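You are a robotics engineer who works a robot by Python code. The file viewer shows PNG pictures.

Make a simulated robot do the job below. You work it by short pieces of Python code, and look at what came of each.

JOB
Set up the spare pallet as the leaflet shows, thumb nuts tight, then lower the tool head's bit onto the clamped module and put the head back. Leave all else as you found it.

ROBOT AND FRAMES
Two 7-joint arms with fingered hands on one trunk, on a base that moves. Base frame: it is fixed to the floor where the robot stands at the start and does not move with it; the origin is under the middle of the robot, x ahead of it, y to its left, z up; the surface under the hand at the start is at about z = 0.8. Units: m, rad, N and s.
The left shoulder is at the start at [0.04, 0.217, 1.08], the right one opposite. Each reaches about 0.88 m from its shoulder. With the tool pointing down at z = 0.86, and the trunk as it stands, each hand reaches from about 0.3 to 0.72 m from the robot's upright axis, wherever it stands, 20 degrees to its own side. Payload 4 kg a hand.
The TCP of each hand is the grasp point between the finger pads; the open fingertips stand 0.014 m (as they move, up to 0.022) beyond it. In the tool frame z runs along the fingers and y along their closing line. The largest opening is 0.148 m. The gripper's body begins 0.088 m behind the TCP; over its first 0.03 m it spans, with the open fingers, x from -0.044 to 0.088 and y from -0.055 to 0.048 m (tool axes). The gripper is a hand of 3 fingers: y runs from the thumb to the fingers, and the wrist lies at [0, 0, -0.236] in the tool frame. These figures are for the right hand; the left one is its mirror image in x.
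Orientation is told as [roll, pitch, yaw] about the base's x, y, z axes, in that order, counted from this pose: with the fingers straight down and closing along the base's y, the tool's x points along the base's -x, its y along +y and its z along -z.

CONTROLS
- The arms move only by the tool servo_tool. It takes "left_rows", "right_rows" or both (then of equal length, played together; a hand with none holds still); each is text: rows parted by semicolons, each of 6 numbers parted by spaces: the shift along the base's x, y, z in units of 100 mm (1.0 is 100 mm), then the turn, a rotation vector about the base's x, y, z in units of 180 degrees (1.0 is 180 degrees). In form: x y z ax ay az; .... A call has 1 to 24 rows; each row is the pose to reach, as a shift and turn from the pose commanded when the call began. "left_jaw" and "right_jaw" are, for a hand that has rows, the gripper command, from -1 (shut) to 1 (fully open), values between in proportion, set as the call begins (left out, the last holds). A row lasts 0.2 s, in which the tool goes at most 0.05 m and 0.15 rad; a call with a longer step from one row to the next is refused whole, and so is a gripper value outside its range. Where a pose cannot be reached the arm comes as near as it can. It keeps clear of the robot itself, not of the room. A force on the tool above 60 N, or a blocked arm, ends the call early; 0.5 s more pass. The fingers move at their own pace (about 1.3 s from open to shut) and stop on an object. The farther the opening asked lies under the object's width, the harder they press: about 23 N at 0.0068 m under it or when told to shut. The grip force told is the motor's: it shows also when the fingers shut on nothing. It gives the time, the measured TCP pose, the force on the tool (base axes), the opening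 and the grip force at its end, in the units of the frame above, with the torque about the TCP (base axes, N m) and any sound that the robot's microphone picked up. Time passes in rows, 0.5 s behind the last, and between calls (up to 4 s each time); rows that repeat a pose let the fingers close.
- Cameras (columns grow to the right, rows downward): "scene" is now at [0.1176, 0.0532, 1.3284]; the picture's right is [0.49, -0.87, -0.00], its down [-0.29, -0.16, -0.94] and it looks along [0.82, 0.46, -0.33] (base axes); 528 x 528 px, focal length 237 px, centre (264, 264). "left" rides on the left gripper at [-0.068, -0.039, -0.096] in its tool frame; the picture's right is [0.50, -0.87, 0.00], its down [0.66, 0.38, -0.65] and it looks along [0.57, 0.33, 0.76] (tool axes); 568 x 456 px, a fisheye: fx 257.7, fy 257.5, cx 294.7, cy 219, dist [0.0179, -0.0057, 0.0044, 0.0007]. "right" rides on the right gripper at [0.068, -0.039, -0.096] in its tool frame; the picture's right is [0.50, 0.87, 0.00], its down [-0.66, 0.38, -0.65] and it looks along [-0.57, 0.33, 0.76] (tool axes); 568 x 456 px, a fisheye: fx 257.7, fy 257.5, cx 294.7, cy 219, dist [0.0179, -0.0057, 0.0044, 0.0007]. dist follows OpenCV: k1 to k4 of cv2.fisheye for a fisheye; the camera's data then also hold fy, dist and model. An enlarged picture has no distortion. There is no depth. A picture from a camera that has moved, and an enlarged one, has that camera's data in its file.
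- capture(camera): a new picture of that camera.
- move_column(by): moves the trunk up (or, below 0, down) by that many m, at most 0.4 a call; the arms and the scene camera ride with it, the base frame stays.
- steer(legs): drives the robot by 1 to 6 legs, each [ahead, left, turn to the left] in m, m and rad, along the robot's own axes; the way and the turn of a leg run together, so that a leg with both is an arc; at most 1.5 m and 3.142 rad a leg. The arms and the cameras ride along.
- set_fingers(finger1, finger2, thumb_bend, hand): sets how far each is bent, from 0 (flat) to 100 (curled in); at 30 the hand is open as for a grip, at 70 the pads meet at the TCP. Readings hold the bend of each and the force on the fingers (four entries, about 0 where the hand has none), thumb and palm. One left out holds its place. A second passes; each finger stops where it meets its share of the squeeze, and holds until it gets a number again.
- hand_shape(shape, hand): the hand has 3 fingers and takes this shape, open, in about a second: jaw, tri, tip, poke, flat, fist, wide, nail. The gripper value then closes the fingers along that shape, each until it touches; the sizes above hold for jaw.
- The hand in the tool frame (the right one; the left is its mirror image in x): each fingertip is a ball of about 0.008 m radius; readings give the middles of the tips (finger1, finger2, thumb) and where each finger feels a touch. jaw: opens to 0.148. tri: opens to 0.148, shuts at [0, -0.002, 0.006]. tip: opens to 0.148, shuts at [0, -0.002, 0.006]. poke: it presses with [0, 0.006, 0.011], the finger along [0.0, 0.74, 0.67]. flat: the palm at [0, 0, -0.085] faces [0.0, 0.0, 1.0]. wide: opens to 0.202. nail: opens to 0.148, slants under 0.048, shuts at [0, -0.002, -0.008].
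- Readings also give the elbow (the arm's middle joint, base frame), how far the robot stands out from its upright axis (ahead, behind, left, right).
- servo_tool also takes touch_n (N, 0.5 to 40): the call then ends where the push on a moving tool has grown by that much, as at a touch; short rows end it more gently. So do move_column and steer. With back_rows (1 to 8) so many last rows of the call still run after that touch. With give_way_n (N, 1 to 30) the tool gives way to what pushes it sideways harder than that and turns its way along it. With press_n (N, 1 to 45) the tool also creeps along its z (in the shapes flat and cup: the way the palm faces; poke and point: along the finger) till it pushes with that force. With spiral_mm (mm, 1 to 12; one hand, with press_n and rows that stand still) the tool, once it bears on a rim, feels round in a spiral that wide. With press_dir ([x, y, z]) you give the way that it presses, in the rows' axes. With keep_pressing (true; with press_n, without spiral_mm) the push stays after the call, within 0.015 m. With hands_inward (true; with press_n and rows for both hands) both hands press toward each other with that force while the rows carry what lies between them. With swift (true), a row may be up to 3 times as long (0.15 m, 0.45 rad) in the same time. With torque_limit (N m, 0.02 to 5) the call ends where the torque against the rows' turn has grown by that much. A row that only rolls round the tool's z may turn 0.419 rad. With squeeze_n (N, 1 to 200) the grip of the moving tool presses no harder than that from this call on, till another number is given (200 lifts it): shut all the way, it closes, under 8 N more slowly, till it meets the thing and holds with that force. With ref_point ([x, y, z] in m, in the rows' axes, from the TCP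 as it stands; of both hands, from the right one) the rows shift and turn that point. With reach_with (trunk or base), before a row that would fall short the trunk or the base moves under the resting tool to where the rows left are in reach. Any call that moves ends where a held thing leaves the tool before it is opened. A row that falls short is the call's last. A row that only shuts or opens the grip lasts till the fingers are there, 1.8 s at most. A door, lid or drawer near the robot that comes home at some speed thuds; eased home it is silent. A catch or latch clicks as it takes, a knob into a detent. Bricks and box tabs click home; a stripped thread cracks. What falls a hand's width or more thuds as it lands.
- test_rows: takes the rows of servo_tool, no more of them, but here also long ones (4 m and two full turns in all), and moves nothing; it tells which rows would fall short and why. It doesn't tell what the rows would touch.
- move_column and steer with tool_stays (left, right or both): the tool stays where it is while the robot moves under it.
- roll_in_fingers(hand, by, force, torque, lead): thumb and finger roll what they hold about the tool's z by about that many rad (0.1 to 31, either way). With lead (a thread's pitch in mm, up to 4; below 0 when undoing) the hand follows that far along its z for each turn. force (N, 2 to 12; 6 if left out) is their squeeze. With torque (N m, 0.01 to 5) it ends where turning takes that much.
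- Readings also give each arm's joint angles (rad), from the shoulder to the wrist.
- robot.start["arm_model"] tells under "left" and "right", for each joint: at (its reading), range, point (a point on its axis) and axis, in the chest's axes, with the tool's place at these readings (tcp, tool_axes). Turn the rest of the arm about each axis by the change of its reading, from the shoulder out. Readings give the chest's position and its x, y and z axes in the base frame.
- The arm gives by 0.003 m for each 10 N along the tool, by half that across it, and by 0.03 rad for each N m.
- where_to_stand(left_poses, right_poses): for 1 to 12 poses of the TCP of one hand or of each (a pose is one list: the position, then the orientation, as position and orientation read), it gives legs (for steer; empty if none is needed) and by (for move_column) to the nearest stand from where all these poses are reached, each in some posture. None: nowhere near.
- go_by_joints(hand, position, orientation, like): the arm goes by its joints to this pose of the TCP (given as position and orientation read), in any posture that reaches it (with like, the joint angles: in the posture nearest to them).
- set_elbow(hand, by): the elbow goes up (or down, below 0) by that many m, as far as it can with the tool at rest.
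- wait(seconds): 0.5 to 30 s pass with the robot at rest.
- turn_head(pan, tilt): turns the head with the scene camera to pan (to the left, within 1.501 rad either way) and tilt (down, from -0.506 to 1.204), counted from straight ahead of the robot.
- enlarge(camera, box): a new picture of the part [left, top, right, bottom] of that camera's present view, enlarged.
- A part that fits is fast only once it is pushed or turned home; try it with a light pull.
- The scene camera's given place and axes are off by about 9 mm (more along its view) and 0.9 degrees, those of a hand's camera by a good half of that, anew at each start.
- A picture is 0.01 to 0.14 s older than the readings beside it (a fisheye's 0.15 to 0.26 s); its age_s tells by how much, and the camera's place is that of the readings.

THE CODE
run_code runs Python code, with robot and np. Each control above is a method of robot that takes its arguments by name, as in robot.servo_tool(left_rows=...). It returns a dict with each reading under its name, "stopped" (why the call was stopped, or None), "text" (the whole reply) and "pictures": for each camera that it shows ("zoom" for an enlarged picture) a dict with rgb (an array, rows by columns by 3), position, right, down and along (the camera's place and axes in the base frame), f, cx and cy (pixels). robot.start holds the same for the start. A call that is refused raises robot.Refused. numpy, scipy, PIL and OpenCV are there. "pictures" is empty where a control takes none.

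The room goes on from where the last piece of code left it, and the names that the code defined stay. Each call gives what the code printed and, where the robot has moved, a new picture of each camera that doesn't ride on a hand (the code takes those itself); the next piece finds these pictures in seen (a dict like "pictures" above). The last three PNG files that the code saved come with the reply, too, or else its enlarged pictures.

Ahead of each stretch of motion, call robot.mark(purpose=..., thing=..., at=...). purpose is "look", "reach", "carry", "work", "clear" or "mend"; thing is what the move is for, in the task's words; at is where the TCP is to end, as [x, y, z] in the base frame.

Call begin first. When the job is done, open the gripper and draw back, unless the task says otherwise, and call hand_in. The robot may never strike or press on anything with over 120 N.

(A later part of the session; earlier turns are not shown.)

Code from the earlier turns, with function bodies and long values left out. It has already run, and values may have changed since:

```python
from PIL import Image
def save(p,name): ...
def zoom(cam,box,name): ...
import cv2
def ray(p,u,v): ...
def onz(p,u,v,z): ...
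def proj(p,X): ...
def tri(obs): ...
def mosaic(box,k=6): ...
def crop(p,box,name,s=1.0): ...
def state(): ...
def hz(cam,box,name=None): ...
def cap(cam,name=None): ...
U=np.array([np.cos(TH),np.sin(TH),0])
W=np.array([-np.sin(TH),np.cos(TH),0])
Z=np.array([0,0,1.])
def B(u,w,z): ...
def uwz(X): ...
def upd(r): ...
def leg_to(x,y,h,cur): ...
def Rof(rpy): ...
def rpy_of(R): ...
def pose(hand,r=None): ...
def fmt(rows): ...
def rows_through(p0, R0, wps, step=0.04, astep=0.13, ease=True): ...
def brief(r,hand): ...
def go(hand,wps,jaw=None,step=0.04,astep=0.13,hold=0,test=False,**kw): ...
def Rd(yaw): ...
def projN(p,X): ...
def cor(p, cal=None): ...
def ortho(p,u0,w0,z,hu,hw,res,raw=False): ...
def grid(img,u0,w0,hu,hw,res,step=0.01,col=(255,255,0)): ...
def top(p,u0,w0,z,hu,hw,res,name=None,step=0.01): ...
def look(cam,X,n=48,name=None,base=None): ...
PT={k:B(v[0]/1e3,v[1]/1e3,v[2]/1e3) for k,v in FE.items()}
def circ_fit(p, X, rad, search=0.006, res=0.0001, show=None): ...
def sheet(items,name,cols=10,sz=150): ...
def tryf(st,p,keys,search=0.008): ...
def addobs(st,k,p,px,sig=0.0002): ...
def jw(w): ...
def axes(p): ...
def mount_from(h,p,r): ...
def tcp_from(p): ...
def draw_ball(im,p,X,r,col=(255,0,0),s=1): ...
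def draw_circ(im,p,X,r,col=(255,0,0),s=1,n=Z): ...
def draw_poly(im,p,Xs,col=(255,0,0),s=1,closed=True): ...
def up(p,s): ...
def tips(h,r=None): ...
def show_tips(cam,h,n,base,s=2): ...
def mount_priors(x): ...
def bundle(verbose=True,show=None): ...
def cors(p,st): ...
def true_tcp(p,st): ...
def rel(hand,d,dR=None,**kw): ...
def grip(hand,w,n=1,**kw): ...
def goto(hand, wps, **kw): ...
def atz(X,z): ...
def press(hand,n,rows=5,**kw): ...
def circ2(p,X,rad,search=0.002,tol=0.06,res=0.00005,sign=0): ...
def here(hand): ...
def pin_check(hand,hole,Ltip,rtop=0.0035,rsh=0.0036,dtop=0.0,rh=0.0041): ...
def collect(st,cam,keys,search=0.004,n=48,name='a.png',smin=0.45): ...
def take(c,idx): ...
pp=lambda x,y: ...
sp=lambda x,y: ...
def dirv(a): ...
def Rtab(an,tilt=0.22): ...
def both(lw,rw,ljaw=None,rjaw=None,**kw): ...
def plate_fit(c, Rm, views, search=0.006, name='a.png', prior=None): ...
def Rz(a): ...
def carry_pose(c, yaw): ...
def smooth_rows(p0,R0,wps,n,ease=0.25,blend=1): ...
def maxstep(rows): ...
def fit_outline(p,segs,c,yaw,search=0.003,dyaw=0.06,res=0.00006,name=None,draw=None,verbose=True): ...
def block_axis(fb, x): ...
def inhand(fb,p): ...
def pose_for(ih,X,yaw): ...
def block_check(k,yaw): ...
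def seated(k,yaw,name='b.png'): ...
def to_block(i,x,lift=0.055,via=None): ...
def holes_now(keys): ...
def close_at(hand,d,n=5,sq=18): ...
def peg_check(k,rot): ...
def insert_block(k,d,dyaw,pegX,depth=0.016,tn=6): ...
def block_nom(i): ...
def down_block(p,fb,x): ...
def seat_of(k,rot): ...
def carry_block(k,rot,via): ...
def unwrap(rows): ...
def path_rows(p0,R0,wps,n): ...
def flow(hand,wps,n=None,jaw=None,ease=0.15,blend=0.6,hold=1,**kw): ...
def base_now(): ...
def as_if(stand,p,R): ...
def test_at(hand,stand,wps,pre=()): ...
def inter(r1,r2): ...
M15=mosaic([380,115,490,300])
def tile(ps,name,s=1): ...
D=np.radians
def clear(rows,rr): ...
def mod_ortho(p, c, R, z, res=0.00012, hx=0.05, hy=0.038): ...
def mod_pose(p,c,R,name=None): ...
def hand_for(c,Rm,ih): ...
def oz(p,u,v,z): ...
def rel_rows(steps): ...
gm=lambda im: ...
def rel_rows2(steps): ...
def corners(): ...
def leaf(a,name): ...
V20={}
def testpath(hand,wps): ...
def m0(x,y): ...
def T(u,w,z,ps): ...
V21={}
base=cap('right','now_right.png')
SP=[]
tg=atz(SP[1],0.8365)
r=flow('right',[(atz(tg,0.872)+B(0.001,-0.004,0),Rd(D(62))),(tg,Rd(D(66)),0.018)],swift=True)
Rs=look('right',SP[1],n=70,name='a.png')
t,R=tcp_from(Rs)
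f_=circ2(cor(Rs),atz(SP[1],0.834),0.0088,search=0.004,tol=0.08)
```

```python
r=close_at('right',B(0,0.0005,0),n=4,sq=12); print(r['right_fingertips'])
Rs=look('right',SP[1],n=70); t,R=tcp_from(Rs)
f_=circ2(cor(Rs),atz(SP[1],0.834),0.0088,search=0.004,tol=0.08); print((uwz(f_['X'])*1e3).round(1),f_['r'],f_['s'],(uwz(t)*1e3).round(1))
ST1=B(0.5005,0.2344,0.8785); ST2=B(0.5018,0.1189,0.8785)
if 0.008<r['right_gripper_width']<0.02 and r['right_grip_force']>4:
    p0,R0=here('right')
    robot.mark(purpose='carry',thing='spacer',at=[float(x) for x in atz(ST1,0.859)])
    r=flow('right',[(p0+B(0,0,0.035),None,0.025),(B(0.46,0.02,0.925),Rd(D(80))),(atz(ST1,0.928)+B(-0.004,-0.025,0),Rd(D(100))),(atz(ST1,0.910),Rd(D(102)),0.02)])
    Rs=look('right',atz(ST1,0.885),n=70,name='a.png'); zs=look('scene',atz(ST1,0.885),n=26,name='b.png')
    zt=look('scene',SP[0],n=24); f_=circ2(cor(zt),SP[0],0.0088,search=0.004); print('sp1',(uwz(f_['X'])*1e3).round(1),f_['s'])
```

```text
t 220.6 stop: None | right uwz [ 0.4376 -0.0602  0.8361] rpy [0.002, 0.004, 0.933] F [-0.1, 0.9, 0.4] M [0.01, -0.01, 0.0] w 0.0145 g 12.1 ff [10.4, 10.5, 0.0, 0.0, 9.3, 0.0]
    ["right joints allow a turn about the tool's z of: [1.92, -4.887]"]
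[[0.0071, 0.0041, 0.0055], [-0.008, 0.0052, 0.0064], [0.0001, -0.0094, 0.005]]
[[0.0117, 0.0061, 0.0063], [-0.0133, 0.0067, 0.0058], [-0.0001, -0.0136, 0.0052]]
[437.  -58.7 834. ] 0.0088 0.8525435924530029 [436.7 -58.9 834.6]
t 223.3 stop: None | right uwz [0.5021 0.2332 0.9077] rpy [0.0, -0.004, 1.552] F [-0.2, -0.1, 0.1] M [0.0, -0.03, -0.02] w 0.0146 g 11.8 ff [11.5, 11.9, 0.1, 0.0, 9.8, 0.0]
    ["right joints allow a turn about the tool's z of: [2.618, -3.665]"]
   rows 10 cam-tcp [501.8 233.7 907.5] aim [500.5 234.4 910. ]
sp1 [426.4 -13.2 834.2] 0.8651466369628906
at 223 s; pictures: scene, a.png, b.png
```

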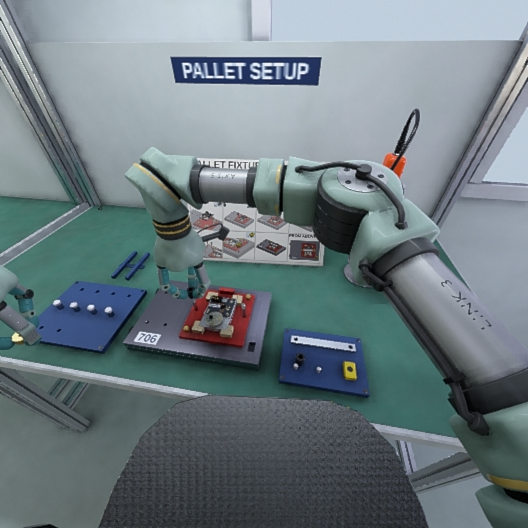

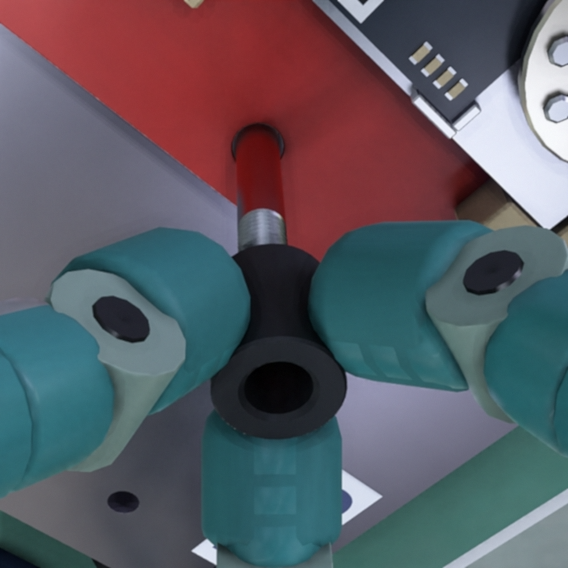

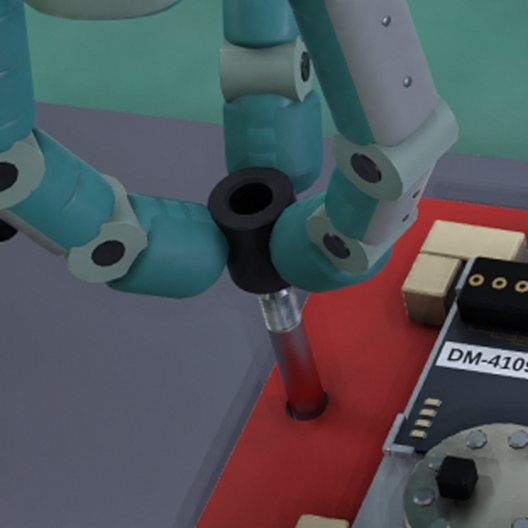

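```python
def cross_off(obs):
    # obs: (picture, part point, target point) as each camera sees them; only the part across the line of sight counts
    A=[];b=[]
    for p,Xa,Xb in obs:
        d=(Xb-p['position'])*[1,1,0]; n=np.cross(Z,d/np.linalg.norm(d)); A.append([n@U,n@W]); b.append(n@(Xb-Xa))
    x=np.linalg.lstsq(np.array(A),np.array(b),rcond=None)[0]; print('across',np.round(np.array(b)*1e3,2),'shift u,w',(x*1e3).round(2),'cond',round(np.linalg.cond(A),1)); return B(x[0],x[1],0)
def ring(p,X,rad,search=0.003,tol=0.08):
    f_=circ2(p,X,rad,search=search,tol=tol); return f_
def spacer_check(stud,hand='right'):
    Rs=look(hand,atz(stud,0.872),n=80); zs=look('scene',atz(stud,0.872),n=26); t,R=tcp_from(Rs); obs=[];ims=[]
    for p in (cor(Rs),cor(zs)):
        a=ring(p,t-0.001*Z,0.0088,0.004); b=ring(p,atz(stud,0.8344),0.0046,0.0035,0.15)
        print((uwz(a['X'])*1e3).round(1),round(a['r'],4),round(a['s'],2),'|',(uwz(b['X'])*1e3).round(1),round(b['r'],4),round(b['s'],2)); obs.append((p,a['X'],b['X']))
        im=p['rgb'].copy()
        for X,rr in ((a['X'],a['r']),(b['X'],b['r']),(a['X']-0.0218*Z,a['r']),(atz(b['X'],0.8785),0.0025)):
            q=projN(p,np.array([X+rr*dirv(x) for x in np.linspace(0,6.283,40)])); cv2.polylines(im,[np.int32((q-.5)*16)],True,(0,255,0),1,cv2.LINE_AA,4)
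        ims.append(cv2.resize(im,(568,568)))
    Image.fromarray(np.hstack(ims)).save('t.png'); return cross_off(obs)
d=spacer_check(ST1)
```

```text
[501.  234.9 906.3] 0.0088 0.82 | [501.5 236.7 834.4] 0.0051 0.62
[499.5 233.1 906.3] 0.009 0.8 | [501.3 235.3 834.4] 0.0051 0.65
across [-1.68  0.82] shift u,w [0.83 1.55] cond 1.2
at 223 s; pictures: t.png
```

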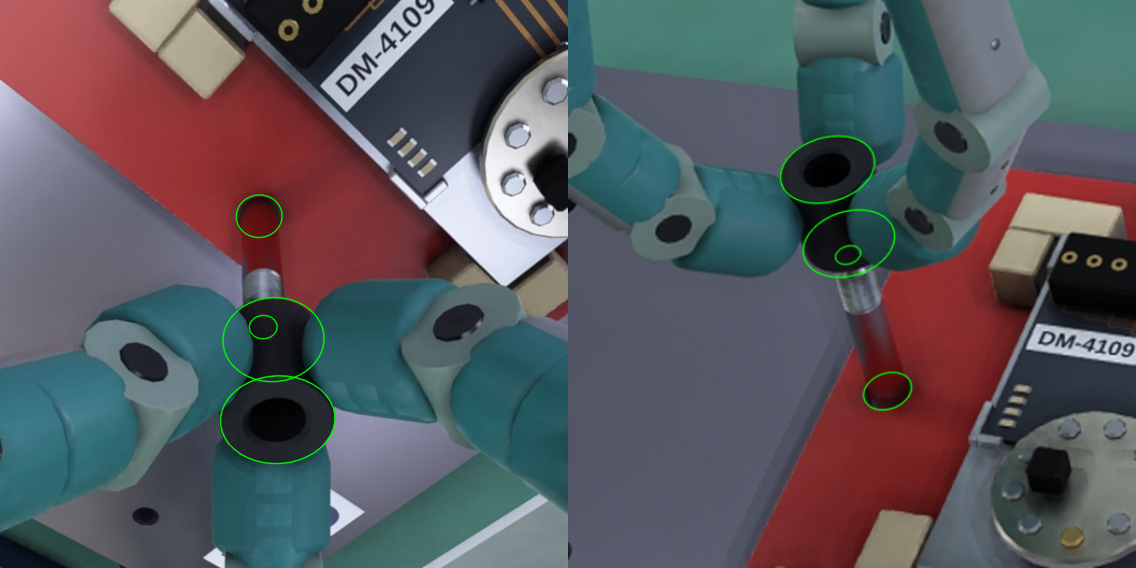

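```python
def down_rows(d,zs_):
    return fmt([list((d+z*Z)*10)+[0,0,0] for z in zs_])
zs_=[-0.001]+list(-np.arange(0.005,0.0531,0.0048))
r=upd(robot.servo_tool(right_rows=down_rows(d*0.9,zs_),touch_n=4)); brief(r,'right')
zs=look('scene',atz(ST1,0.85),n=26,name='b.png'); Rs=look('right',atz(ST1,0.85),n=80,name='a.png')
```

```text
t 224.9 stop: stopped in row 5 (right hand): the force on the tool changed by as much as was asked; the commanded pose now lies on the row's line, as far along as the tool got | right uwz [0.5014 0.236  0.9007] rpy [-0.002, -0.002, 1.552] F [0.1, -0.2, 0.4] M [0.0, 0.02, 0.01] w 0.0157 g 11.5 ff [12.7, 11.9, 0.0, 0.1, 10.1, 0.0]
    ["right joints allow a turn about the tool's z of: [2.618, -3.665]", "stopped in row 5 (right hand): the force on the tool changed by as much as was asked; the commanded pose now lies on the row's line, as far along as the tool got"]
at 225 s; pictures: scene, b.png, a.png
```

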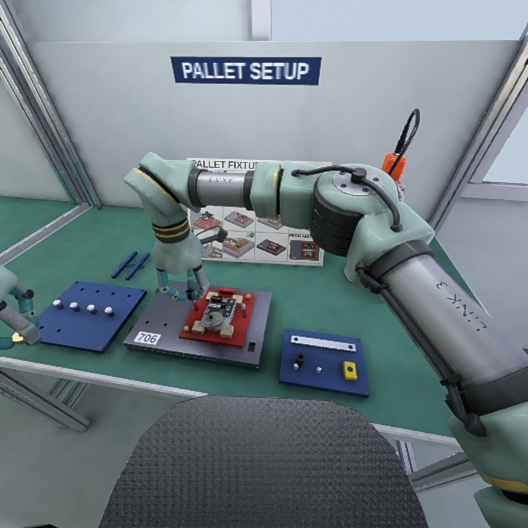

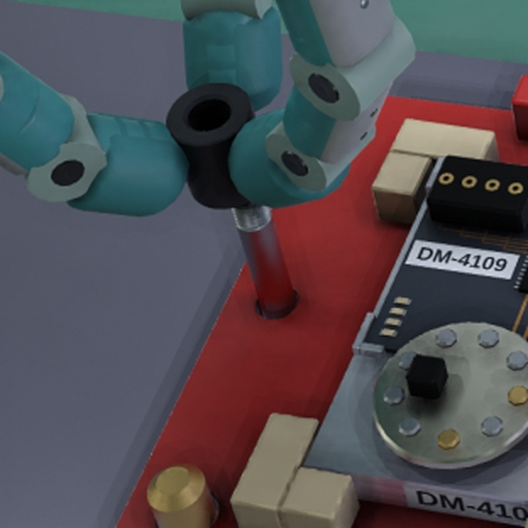

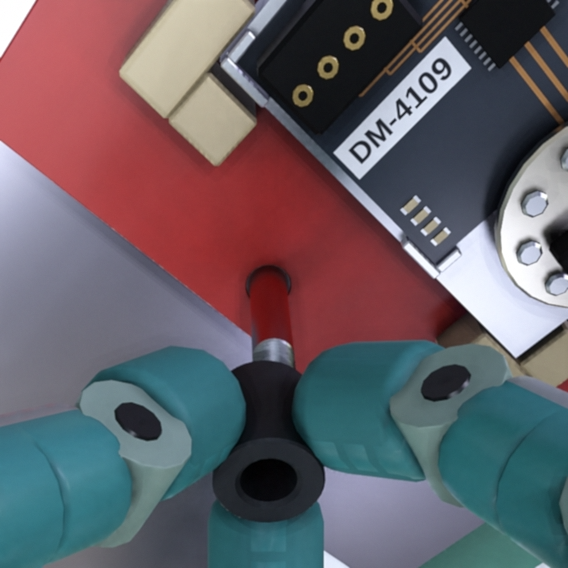

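```python
d=spacer_check(ST1); print(r['right_fingertips'])
```

```text
[500.4 238.5 899.4] 0.0088 0.85 | [499.7 236.1 834.4] 0.0051 0.66
[500.1 237.4 899.4] 0.009 0.81 | [501.2 235.1 834.4] 0.0048 0.63
across [ 2.28 -2.49] shift u,w [-0.05 -3.04] cond 1.3
[[0.0111, 0.0074, 0.0054], [-0.0128, 0.0073, 0.0049], [-0.0002, -0.0133, 0.0053]]
at 225 s; pictures: t.png
```

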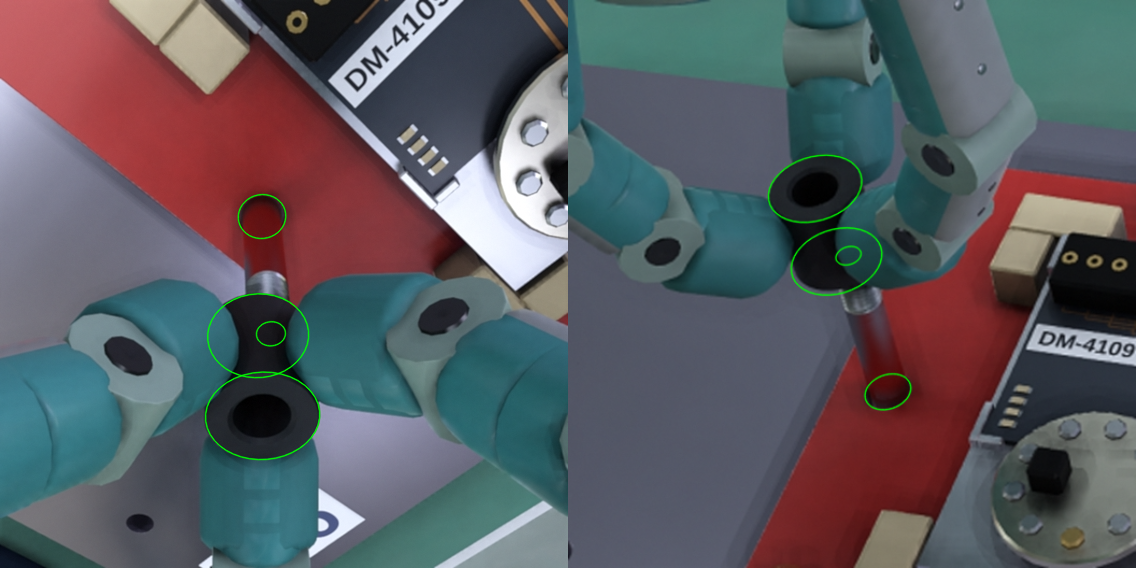

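```python
r=upd(robot.servo_tool(right_rows=fmt([list((d*0.4+0.0015*Z)*10)+[0,0,0]]+[list((d*0.92+0.0015*Z)*10)+[0,0,0]]*2))); brief(r,'right')
d=spacer_check(ST1)
```

```text
t 225.6 stop: None | right uwz [0.4999 0.2335 0.902 ] rpy [-0.002, -0.004, 1.552] F [0.1, 0.0, -0.6] M [0.01, 0.03, 0.0] w 0.0157 g 11.5 ff [12.7, 11.9, 0.0, 0.0, 9.9, 0.1]
    ["right joints allow a turn about the tool's z of: [2.618, -3.665]"]
[500.  234.5 900. ] 0.0088 0.82 | [500.8 234.1 834.4] 0.0051 0.68
[500.  234.8 900. ] 0.009 0.82 | [501.1 235.2 834.4] 0.0048 0.64
across [-0.29 -0.27] shift u,w [ 0.44 -0.03] cond 1.2
at 226 s; pictures: scene, t.png
```

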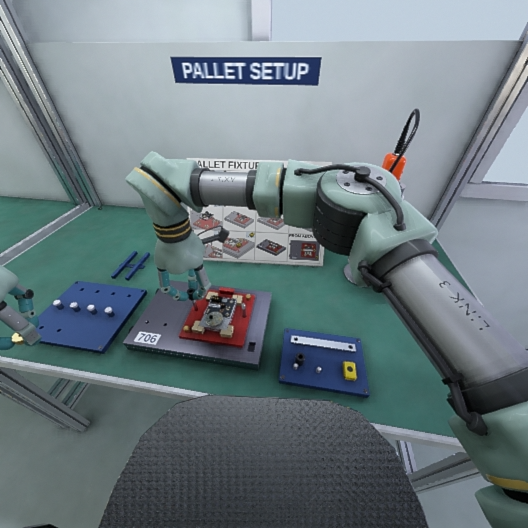

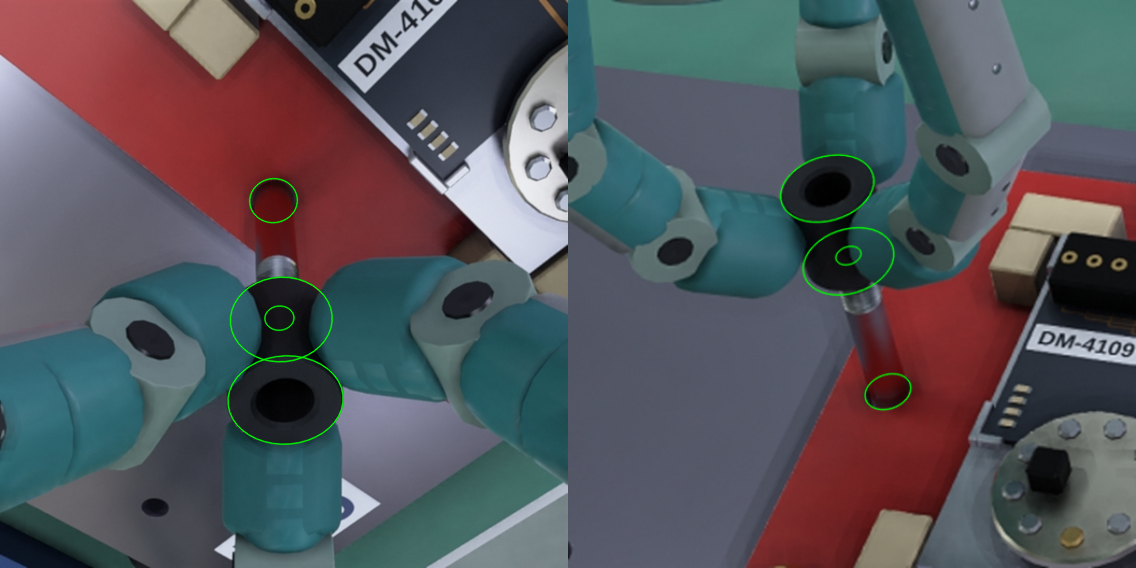

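```python
zs_=list(-np.arange(0.003,0.0471,0.0048))
r=upd(robot.servo_tool(right_rows=down_rows(d*0.5,zs_),touch_n=6)); brief(r,'right')
zs=look('scene',atz(ST1,0.85),n=26,name='b.png'); Rs=look('right',atz(ST1,0.85),n=80,name='a.png')
```

```text
t 228.5 stop: stopped in row 10 (right hand): the force on the tool changed by as much as was asked; the commanded pose now lies on the row's line, as far along as the tool got | right uwz [0.5019 0.2332 0.8588] rpy [-0.002, -0.004, 1.552] F [-1.0, -0.9, 2.1] M [-0.04, 0.02, -0.01] w 0.0146 g 12.5 ff [12.9, 12.1, 0.0, 0.1, 9.6, 0.0]
    ["right joints allow a turn about the tool's z of: [2.618, -3.84]", "stopped in row 10 (right hand): the force on the tool changed by as much as was asked; the commanded pose now lies on the row's line, as far along as the tool got"]
at 229 s; pictures: scene, b.png, a.png
```

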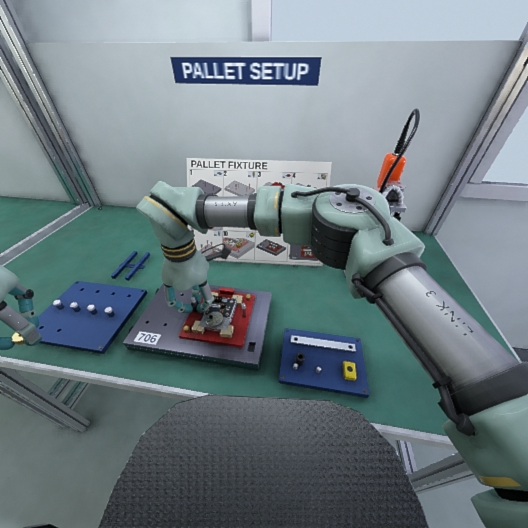

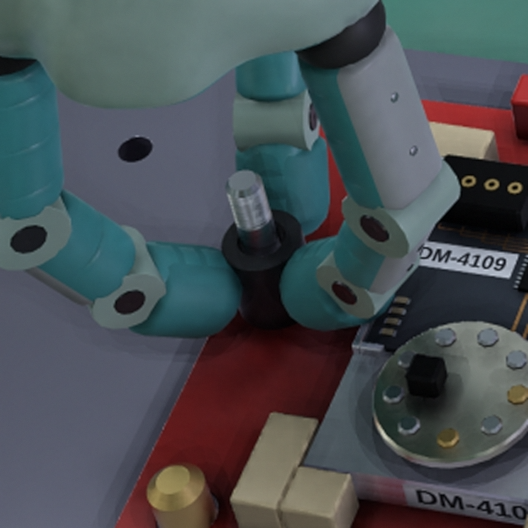

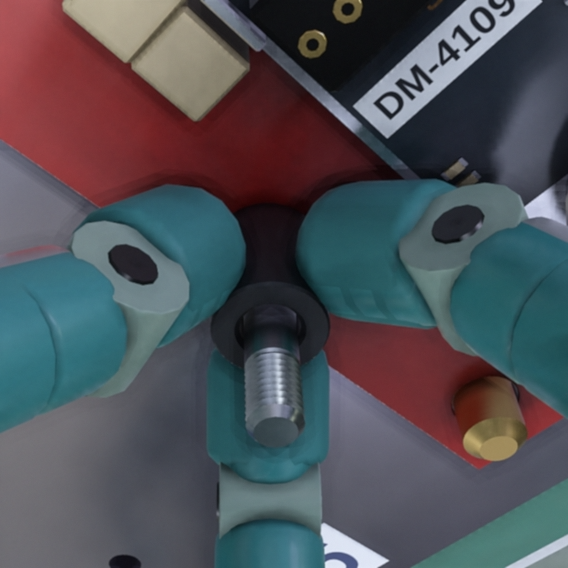

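```python
robot.mark(purpose='clear',thing='spacer',at=[float(x) for x in atz(ST1,0.905)])
r=upd(robot.servo_tool(right_rows=fmt([[0,0,0.01,0,0,0],[0,0,0.04,0,0,0]]),right_jaw=jw(0.025))); brief(r,'right')
p0,R0=here('right'); tg=atz(SP[0],0.8365)
robot.mark(purpose='reach',thing='spacer',at=[float(x) for x in tg])
r=flow('right',[(atz(ST1,0.912),None,0.025),(B(0.485,0.18,0.925),Rd(D(92))),(atz(tg,0.905)+B(0.008,0.03,0),Rd(D(66))),(atz(tg,0.872),Rd(D(62)),0.03),(tg,Rd(D(62)),0.018)],blend=0.4)
Rs=look('right',SP[0],n=70,name='a.png'); t,R=tcp_from(Rs)
f_=circ2(cor(Rs),atz(SP[0],0.834),0.0088,search=0.004,tol=0.08); print((uwz(f_['X'])*1e3).round(1),f_['r'],f_['s'],(uwz(t)*1e3).round(1))
zs=look('scene',atz(ST1,0.85),n=26,name='b.png')
```

```text
t 229.7 stop: None | right uwz [0.5018 0.2338 0.8625] rpy [-0.002, -0.004, 1.552] F [0.8, -1.2, -0.4] M [0.0, -0.01, 0.03] w 0.0254 g 0.0 ff [0.1, 0.0, 0.0, 0.0, 0.0, 0.0]
    ["right joints allow a turn about the tool's z of: [2.618, -3.84]"]
t 232.2 stop: None | right uwz [ 0.425  -0.0155  0.8379] rpy [0.001, -0.002, 0.863] F [0.2, 0.9, 0.7] M [-0.02, 0.01, -0.02] w 0.026 g 0.0 ff [0.1, 0.0, 0.1, 0.1, 0.1, 0.0]
    ["right joints allow a turn about the tool's z of: [1.745, -5.061]"]
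   rows 11 cam-tcp [425.4 -14.8 837. ] aim [426.7 -13.1 836.5]
[426.7 -16.1 834. ] 0.008565333333333335 0.8456915616989136 [425.7 -14.  836.1]
at 232 s; pictures: scene, a.png, b.png
```

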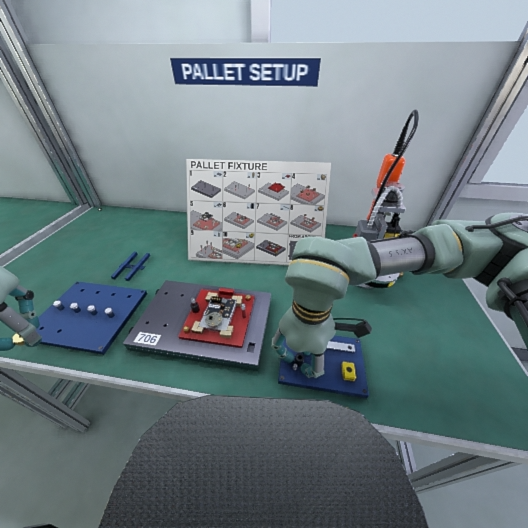

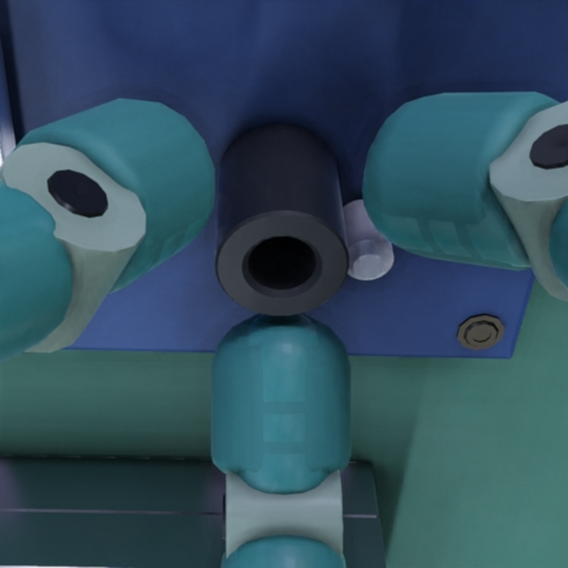

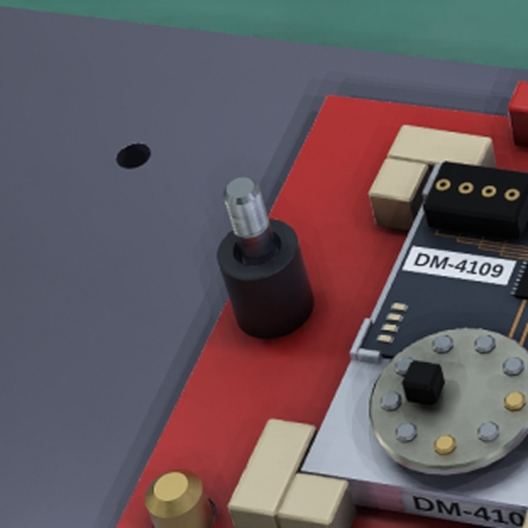

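```python
r=close_at('right',B(0.0003,0.0003,-0.0003),n=4,sq=12); print(r['right_fingertips'])
if 0.008<r['right_gripper_width']<0.02 and r['right_grip_force']>4:
    p0,R0=here('right')
    robot.mark(purpose='carry',thing='spacer',at=[float(x) for x in atz(ST2,0.859)])
    r=flow('right',[(p0+B(0,0,0.035),None,0.025),(B(0.465,0.05,0.92),Rd(D(90))),(atz(ST2,0.922)+B(-0.003,-0.008,0),Rd(D(116))),(atz(ST2,0.907),Rd(D(118)),0.015)],hold=2,swift=True)
    d=spacer_check(ST2)
```

```text
t 234.0 stop: None | right uwz [ 0.4271 -0.016   0.8358] rpy [0.001, -0.002, 0.863] F [-1.1, 0.9, 0.9] M [-0.02, -0.01, -0.03] w 0.0162 g 11.8 ff [10.0, 10.5, 0.0, 0.1, 10.1, 0.0]
    ["right joints allow a turn about the tool's z of: [1.745, -5.061]"]
[[0.007, 0.0035, 0.0052], [-0.0073, 0.0034, 0.0052], [-0.0013, -0.0085, 0.0056]]
[[0.0114, 0.0064, 0.0046], [-0.013, 0.0066, 0.005], [-0.0001, -0.0142, 0.0054]]
t 236.1 stop: None | right uwz [0.5019 0.1213 0.9075] rpy [0.001, 0.005, 1.841] F [0.2, 0.1, 0.1] M [0.0, 0.05, -0.02] w 0.0162 g 12.0 ff [9.5, 10.9, 0.0, 0.0, 10.8, 0.0]
    ["right joints allow a turn about the tool's z of: [2.967, -3.491]"]
   rows 8 cam-tcp [502.4 121.6 906.5] aim [501.8 118.9 907. ]
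[503.8 122.7 904.6] 0.0086 0.74 | [502.3 119.7 834.4] 0.0051 0.61
[502.3 122.2 904.6] 0.0088 0.63 | [502.9 119.2 834.4] 0.0051 0.59
across [ 3.32 -3.09] shift u,w [-0.56 -3.41] cond 2.6
at 236 s; pictures: scene, t.png
```

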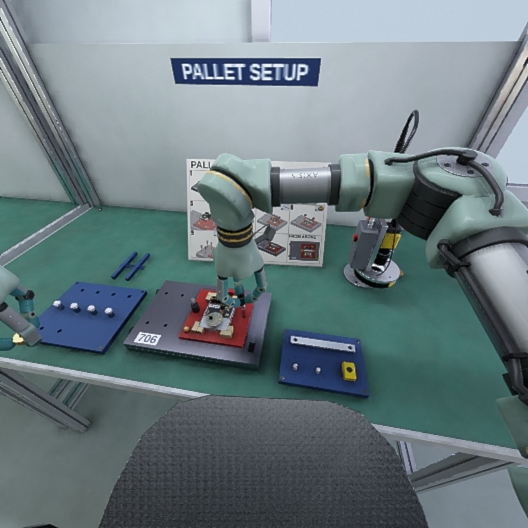

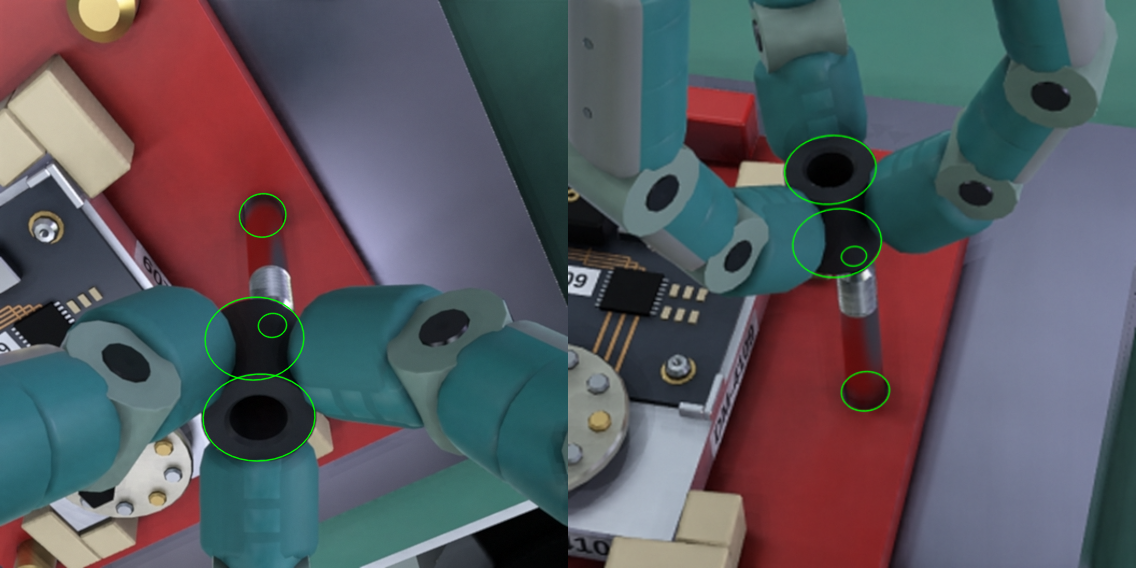

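```python
r=upd(robot.servo_tool(right_rows=down_rows(d*0.85,[-0.002,-0.004,-0.004]))); brief(r,'right')
d=spacer_check(ST2)
```

```text
t 236.9 stop: None | right uwz [0.5008 0.118  0.9039] rpy [0.001, 0.001, 1.836] F [-0.1, 0.1, -0.8] M [0.02, 0.05, 0.03] w 0.0161 g 12.0 ff [9.3, 10.3, 0.0, 0.0, 10.5, 0.0]
    ["right joints allow a turn about the tool's z of: [2.967, -3.491]"]
[502.5 119.8 901.4] 0.0086 0.72 | [501.8 119.7 834.4] 0.0051 0.62
[500.5 118.7 901.4] 0.0088 0.66 | [503.  119.2 834.4] 0.0051 0.6
across [ 0.43 -0.29] shift u,w [-0.22 -0.38] cond 2.4
at 237 s; pictures: scene, t.png
```

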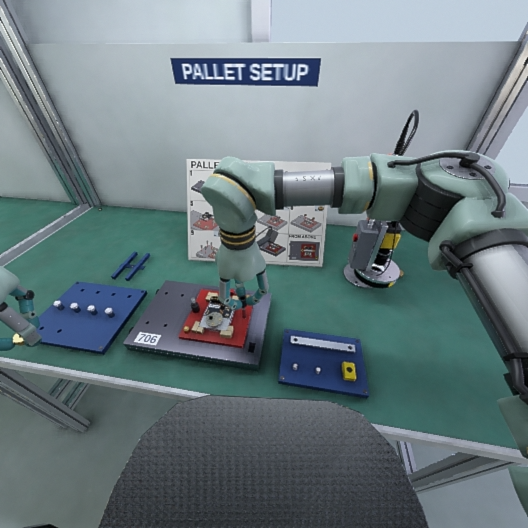

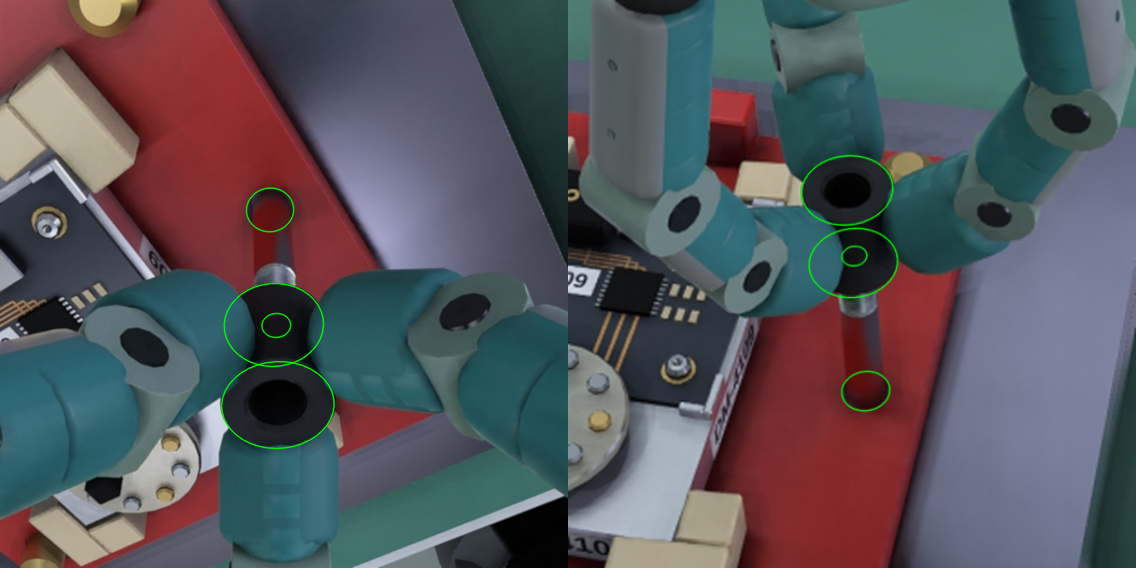

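```python
V22={}; base=cap('scene')
V22['rtray']=look('scene',B(0.45,-0.06,0.82),n=44,base=base); V22['nut']=look('scene',B(0.753,-0.285,0.812),n=24,base=base,name='a.png'); V22['headlo']=look('scene',B(0.72,-0.19,0.86),n=44,base=base,name='c.png')
zs_=list(-np.arange(0.003,0.0490,0.0049))
r=upd(robot.servo_tool(right_rows=down_rows(d*0.3,zs_),touch_n=6)); brief(r,'right')
zs=look('scene',atz(ST2,0.85),n=26,name='b.png')
```

```text
t 239.8 stop: stopped in row 10 (right hand): the force on the tool changed by as much as was asked; the commanded pose now lies on the row's line, as far along as the tool got | right uwz [0.5022 0.1167 0.859 ] rpy [0.0, 0.001, 1.836] F [1.0, 0.1, 2.7] M [0.02, 0.0, 0.01] w 0.0162 g 11.6 ff [9.8, 10.9, 0.0, 0.1, 11.2, 0.0]
    ["right joints allow a turn about the tool's z of: [2.793, -3.665]", "stopped in row 10 (right hand): the force on the tool changed by as much as was asked; the commanded pose now lies on the row's line, as far along as the tool got"]
at 240 s; pictures: scene, a.png, c.png, b.png
```

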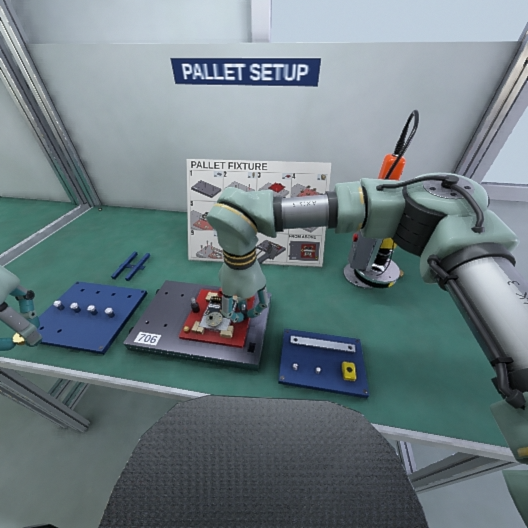

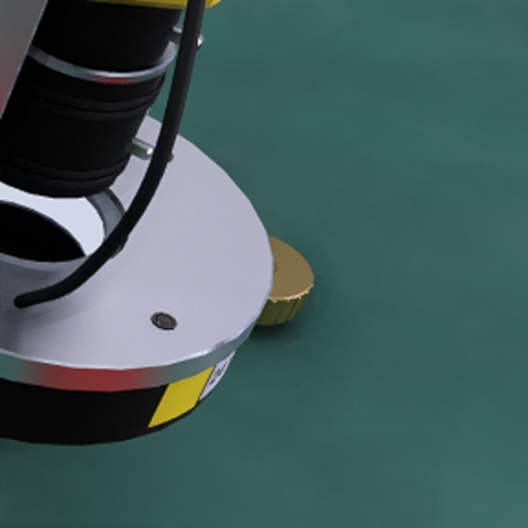

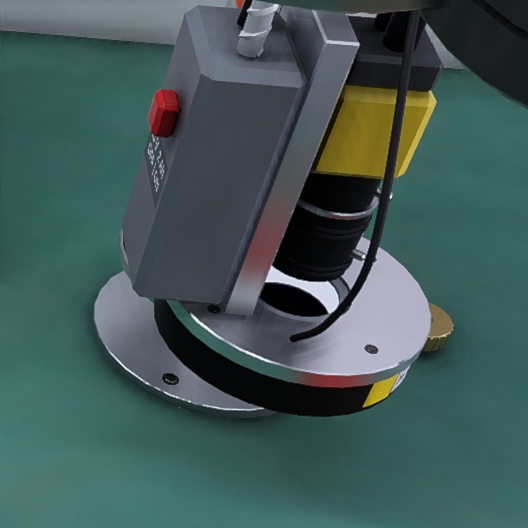

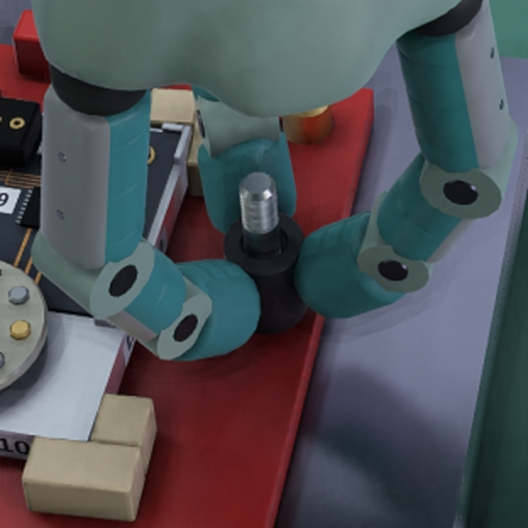

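```python
BH=[]
for X0 in (PT['b1'],PT['b2']):
    obs=[]
    for q in (cor(V22['rtray']),cor(V20['Srtray']),cors(M15,'S15')):
        f_=circ2(q,atz(X0,0.8205),0.0047,search=0.003,tol=0.12); obs.append((q,*f_['px'])); print('  ',(uwz(f_['X'])*1e3).round(1),round(f_['r'],4),round(f_['s'],2))
    X,e=tri(obs); BH.append(X); print((uwz(X)*1e3).round(1),e)
save(V22['rtray'],'a.png')
Image.fromarray(np.hstack([V21['Smod']['rgb'],V20['Smod']['rgb'],cv2.resize(V20['Lmod']['rgb'],(528,528))])).save('t.png')
```

```text
[472.6  -2.2 820.5] 0.0047 0.95
   [473.1  -2.4 820.5] 0.0045 0.94
   [472.9  -2.3 820.5] 0.0047 0.94
[472.8  -2.2 820.7] [0.0002, 0.0002, 0.0]
   [ 473.9 -117.8  820.5] 0.0047 0.94
   [ 474.2 -118.   820.5] 0.0047 0.9
   [ 474.1 -117.9  820.5] 0.0047 0.93
[ 474.  -117.8  820.6] [0.0001, 0.0001, 0.0]
at 240 s; pictures: a.png, t.png
```

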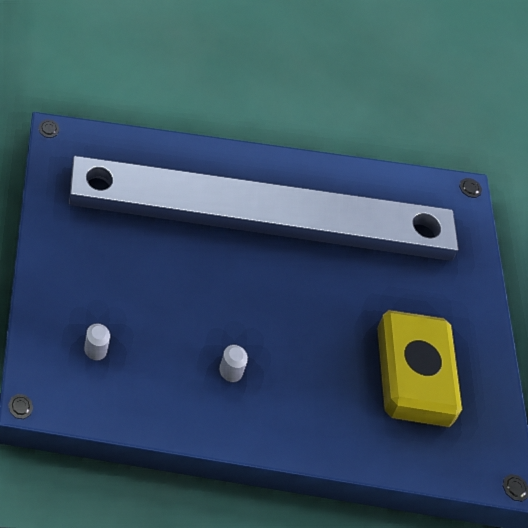

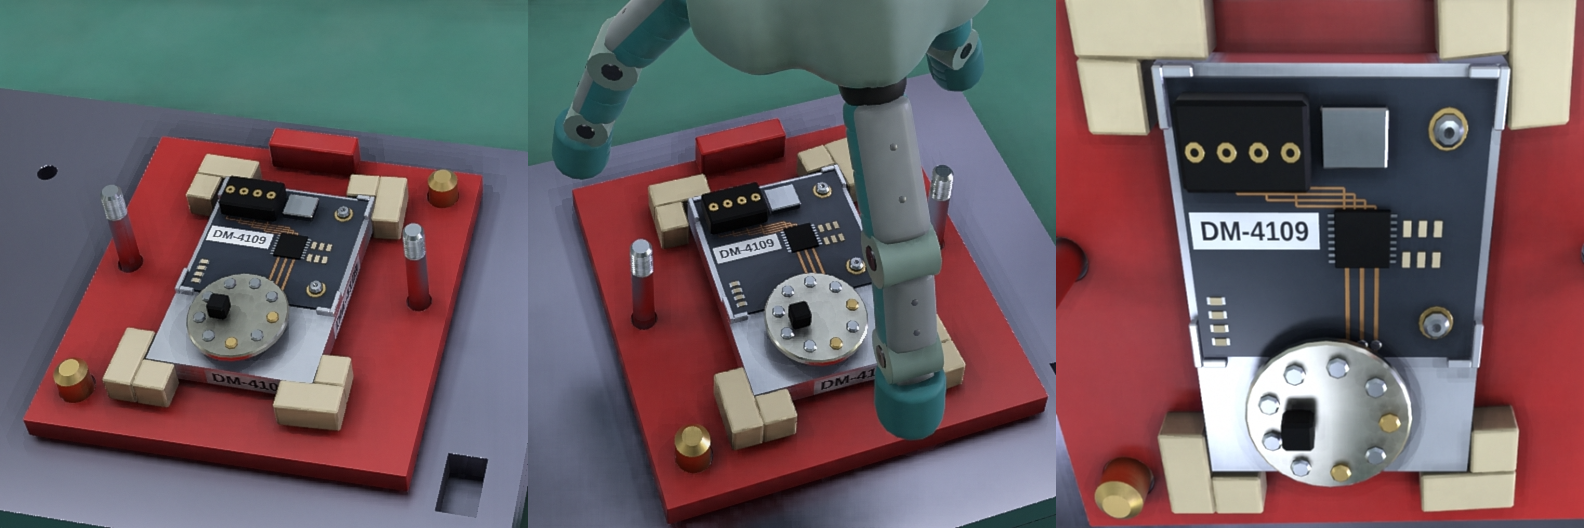

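```python
a_,b_=cor(V21['Smod']),cor(V20['Smod']); MP={}
for k,(p1,p2) in dict(con1=((231,189),(184,209)),con4=((271,195),(223,201)),hub=((216,302),(271,311)),scrB=((343,211),(294,186)),scrF=((316,286),(327,263)),dot=((231,343),(307,343)),can=((302,205),(255,195)),chip=((291,246),(273,236))).items():
    X,e=tri([(a_,*p1),(b_,*p2)]); MP[k]=X; print(k,(uwz(X)*1e3).round(1),e)
cB=(BH[0]+BH[1])/2; yB=np.arctan2(-(uwz(BH[0])-uwz(BH[1]))[0],(uwz(BH[0])-uwz(BH[1]))[1]); print(uwz(cB),yB)
robot.mark(purpose='clear',thing='spacer',at=[float(x) for x in atz(ST2,0.905)])
r=upd(robot.servo_tool(right_rows=fmt([[0,0,0.01,0,0,0],[0,0,0.04,0,0,0]]),right_jaw=jw(0.025))); brief(r,'right')
tg=atz(cB-0.0067*dirv(yB)-0.004*dirv(yB+np.pi/2),0.832)
robot.mark(purpose='reach',thing='clamp bar',at=[float(x) for x in atz(tg,0.826)])
r=flow('right',[(atz(ST2,0.908),None,0.025),(B(0.49,0.06,0.915),Rd(D(108))),(atz(tg,0.88)+B(0.003,0.012,0),Rd(D(92))),(tg,Rd(yB+D(90)),0.02)],blend=0.4,jaw=jw(0.044),hold=2)
Rs=look('right',cB,n=140,name='a.png'); t,R=tcp_from(Rs); print((uwz(t)*1e3).round(1))
zs=look('scene',cB,n=44,name='b.png')
```

```text
con1 [527.4 200.1 855.2] [0.0002, 0.0002]
con4 [528.3 184.2 853.5] [0.0004, 0.0004]
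hub [470.8 185.1 861.3] [0.0003, 0.0003]
scrB [528.3 155.  851. ] [0.0005, 0.0005]
scrF [491.9 155.3 850. ] [0.0002, 0.0002]
dot [458.5 176.  855.9] [0.0003, 0.0003]
can [527.5 171.3 852.2] [0.0005, 0.0005]
chip [509.1 170.3 849.6] [0.0005, 0.0005]
[ 0.4734 -0.06    0.8206] 0.010448549903008598
t 240.7 stop: None | right uwz [0.5012 0.1167 0.8641] rpy [0.001, 0.001, 1.836] F [0.5, 0.1, 0.2] M [-0.03, 0.02, -0.04] w 0.026 g 0.1 ff [0.0, 0.0, 0.1, 0.0, 0.0, 0.1]
    ["right joints allow a turn about the tool's z of: [2.793, -3.665]"]
t 243.0 stop: None | right uwz [ 0.467  -0.0636  0.8326] rpy [0.0, 0.006, 1.359] F [-0.9, 0.0, -0.6] M [-0.03, 0.0, 0.0] w 0.0443 g 0.1 ff [0.0, 0.0, 0.0, 0.0, 0.0, 0.1]
    ["right joints allow a turn about the tool's z of: [2.443, -4.363]"]
   rows 9 cam-tcp [467.4 -63.1 831.7] aim [466.7 -64.1 832. ]
[467.7 -62.6 830.9]
at 243 s; pictures: scene, a.png, b.png
```

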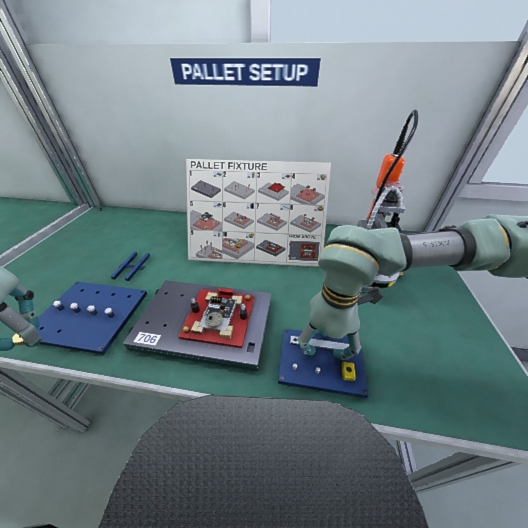

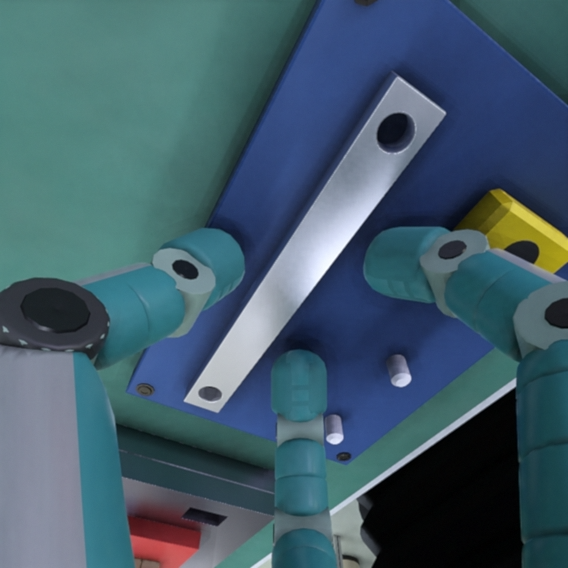

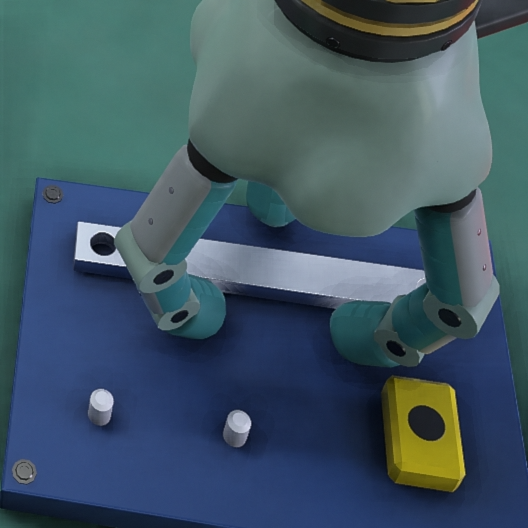

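```python
r=upd(robot.servo_tool(right_rows=down_rows(B(-0.0005,-0.0005,0),[-0.002,-0.004,-0.0055,-0.007,-0.0085]),touch_n=2.5)); brief(r,'right'); print(r['right_fingertips'])
```

```text
t 244.4 stop: stopped in row 4 (right hand): the force on the tool changed by as much as was asked; the commanded pose now lies on the row's line, as far along as the tool got | right uwz [ 0.4664 -0.0634  0.8284] rpy [0.002, 0.004, 1.359] F [0.3, 0.2, 2.3] M [0.03, 0.0, -0.01] w 0.0448 g 0.2 ff [0.0, 1.5, 0.0, 0.0, 0.0, 0.0]
    ["right joints allow a turn about the tool's z of: [2.443, -4.363]", "stopped in row 4 (right hand): the force on the tool changed by as much as was asked; the commanded pose now lies on the row's line, as far along as the tool got"]
[[0.0257, 0.0143, 0.006], [-0.0266, 0.015, 0.0059], [-0.0004, -0.03, 0.0064]]
at 244 s; pictures: scene
```

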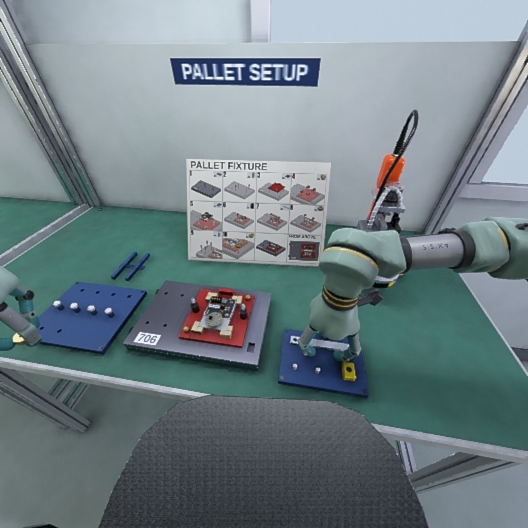

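```python
r=upd(robot.servo_tool(right_rows='; '.join(['0 0 0 0 0 0']*6),right_jaw=-1,squeeze_n=12,press_n=3)); brief(r,'right'); print(r['right_fingertips'],r.get('right_touch'),r.get('right_mean force'))
Rs=look('right',cB,n=140,name='a.png'); zs=look('scene',cB,n=40,name='b.png')
```

```text
t 246.8 stop: None | right uwz [ 0.4656 -0.0638  0.8294] rpy [0.0, 0.006, 1.359] F [-0.3, -0.4, 4.5] M [-0.01, 0.0, 0.01] w 0.0193 g 11.9 ff [11.9, 0.0, 0.0, 0.0, 10.4, 0.1]
    ["right joints allow a turn about the tool's z of: [2.443, -4.363]"]
[[0.0039, 0.0053, 0.0034], [-0.0076, 0.0071, 0.0022], [0.0003, -0.02, 0.0043]] [[0.0012, 0.0032, 0.0074], None, [0.0, -0.0154, 0.0086]] [-0.28, -0.69, 2.91]
at 247 s; pictures: scene, a.png, b.png
```

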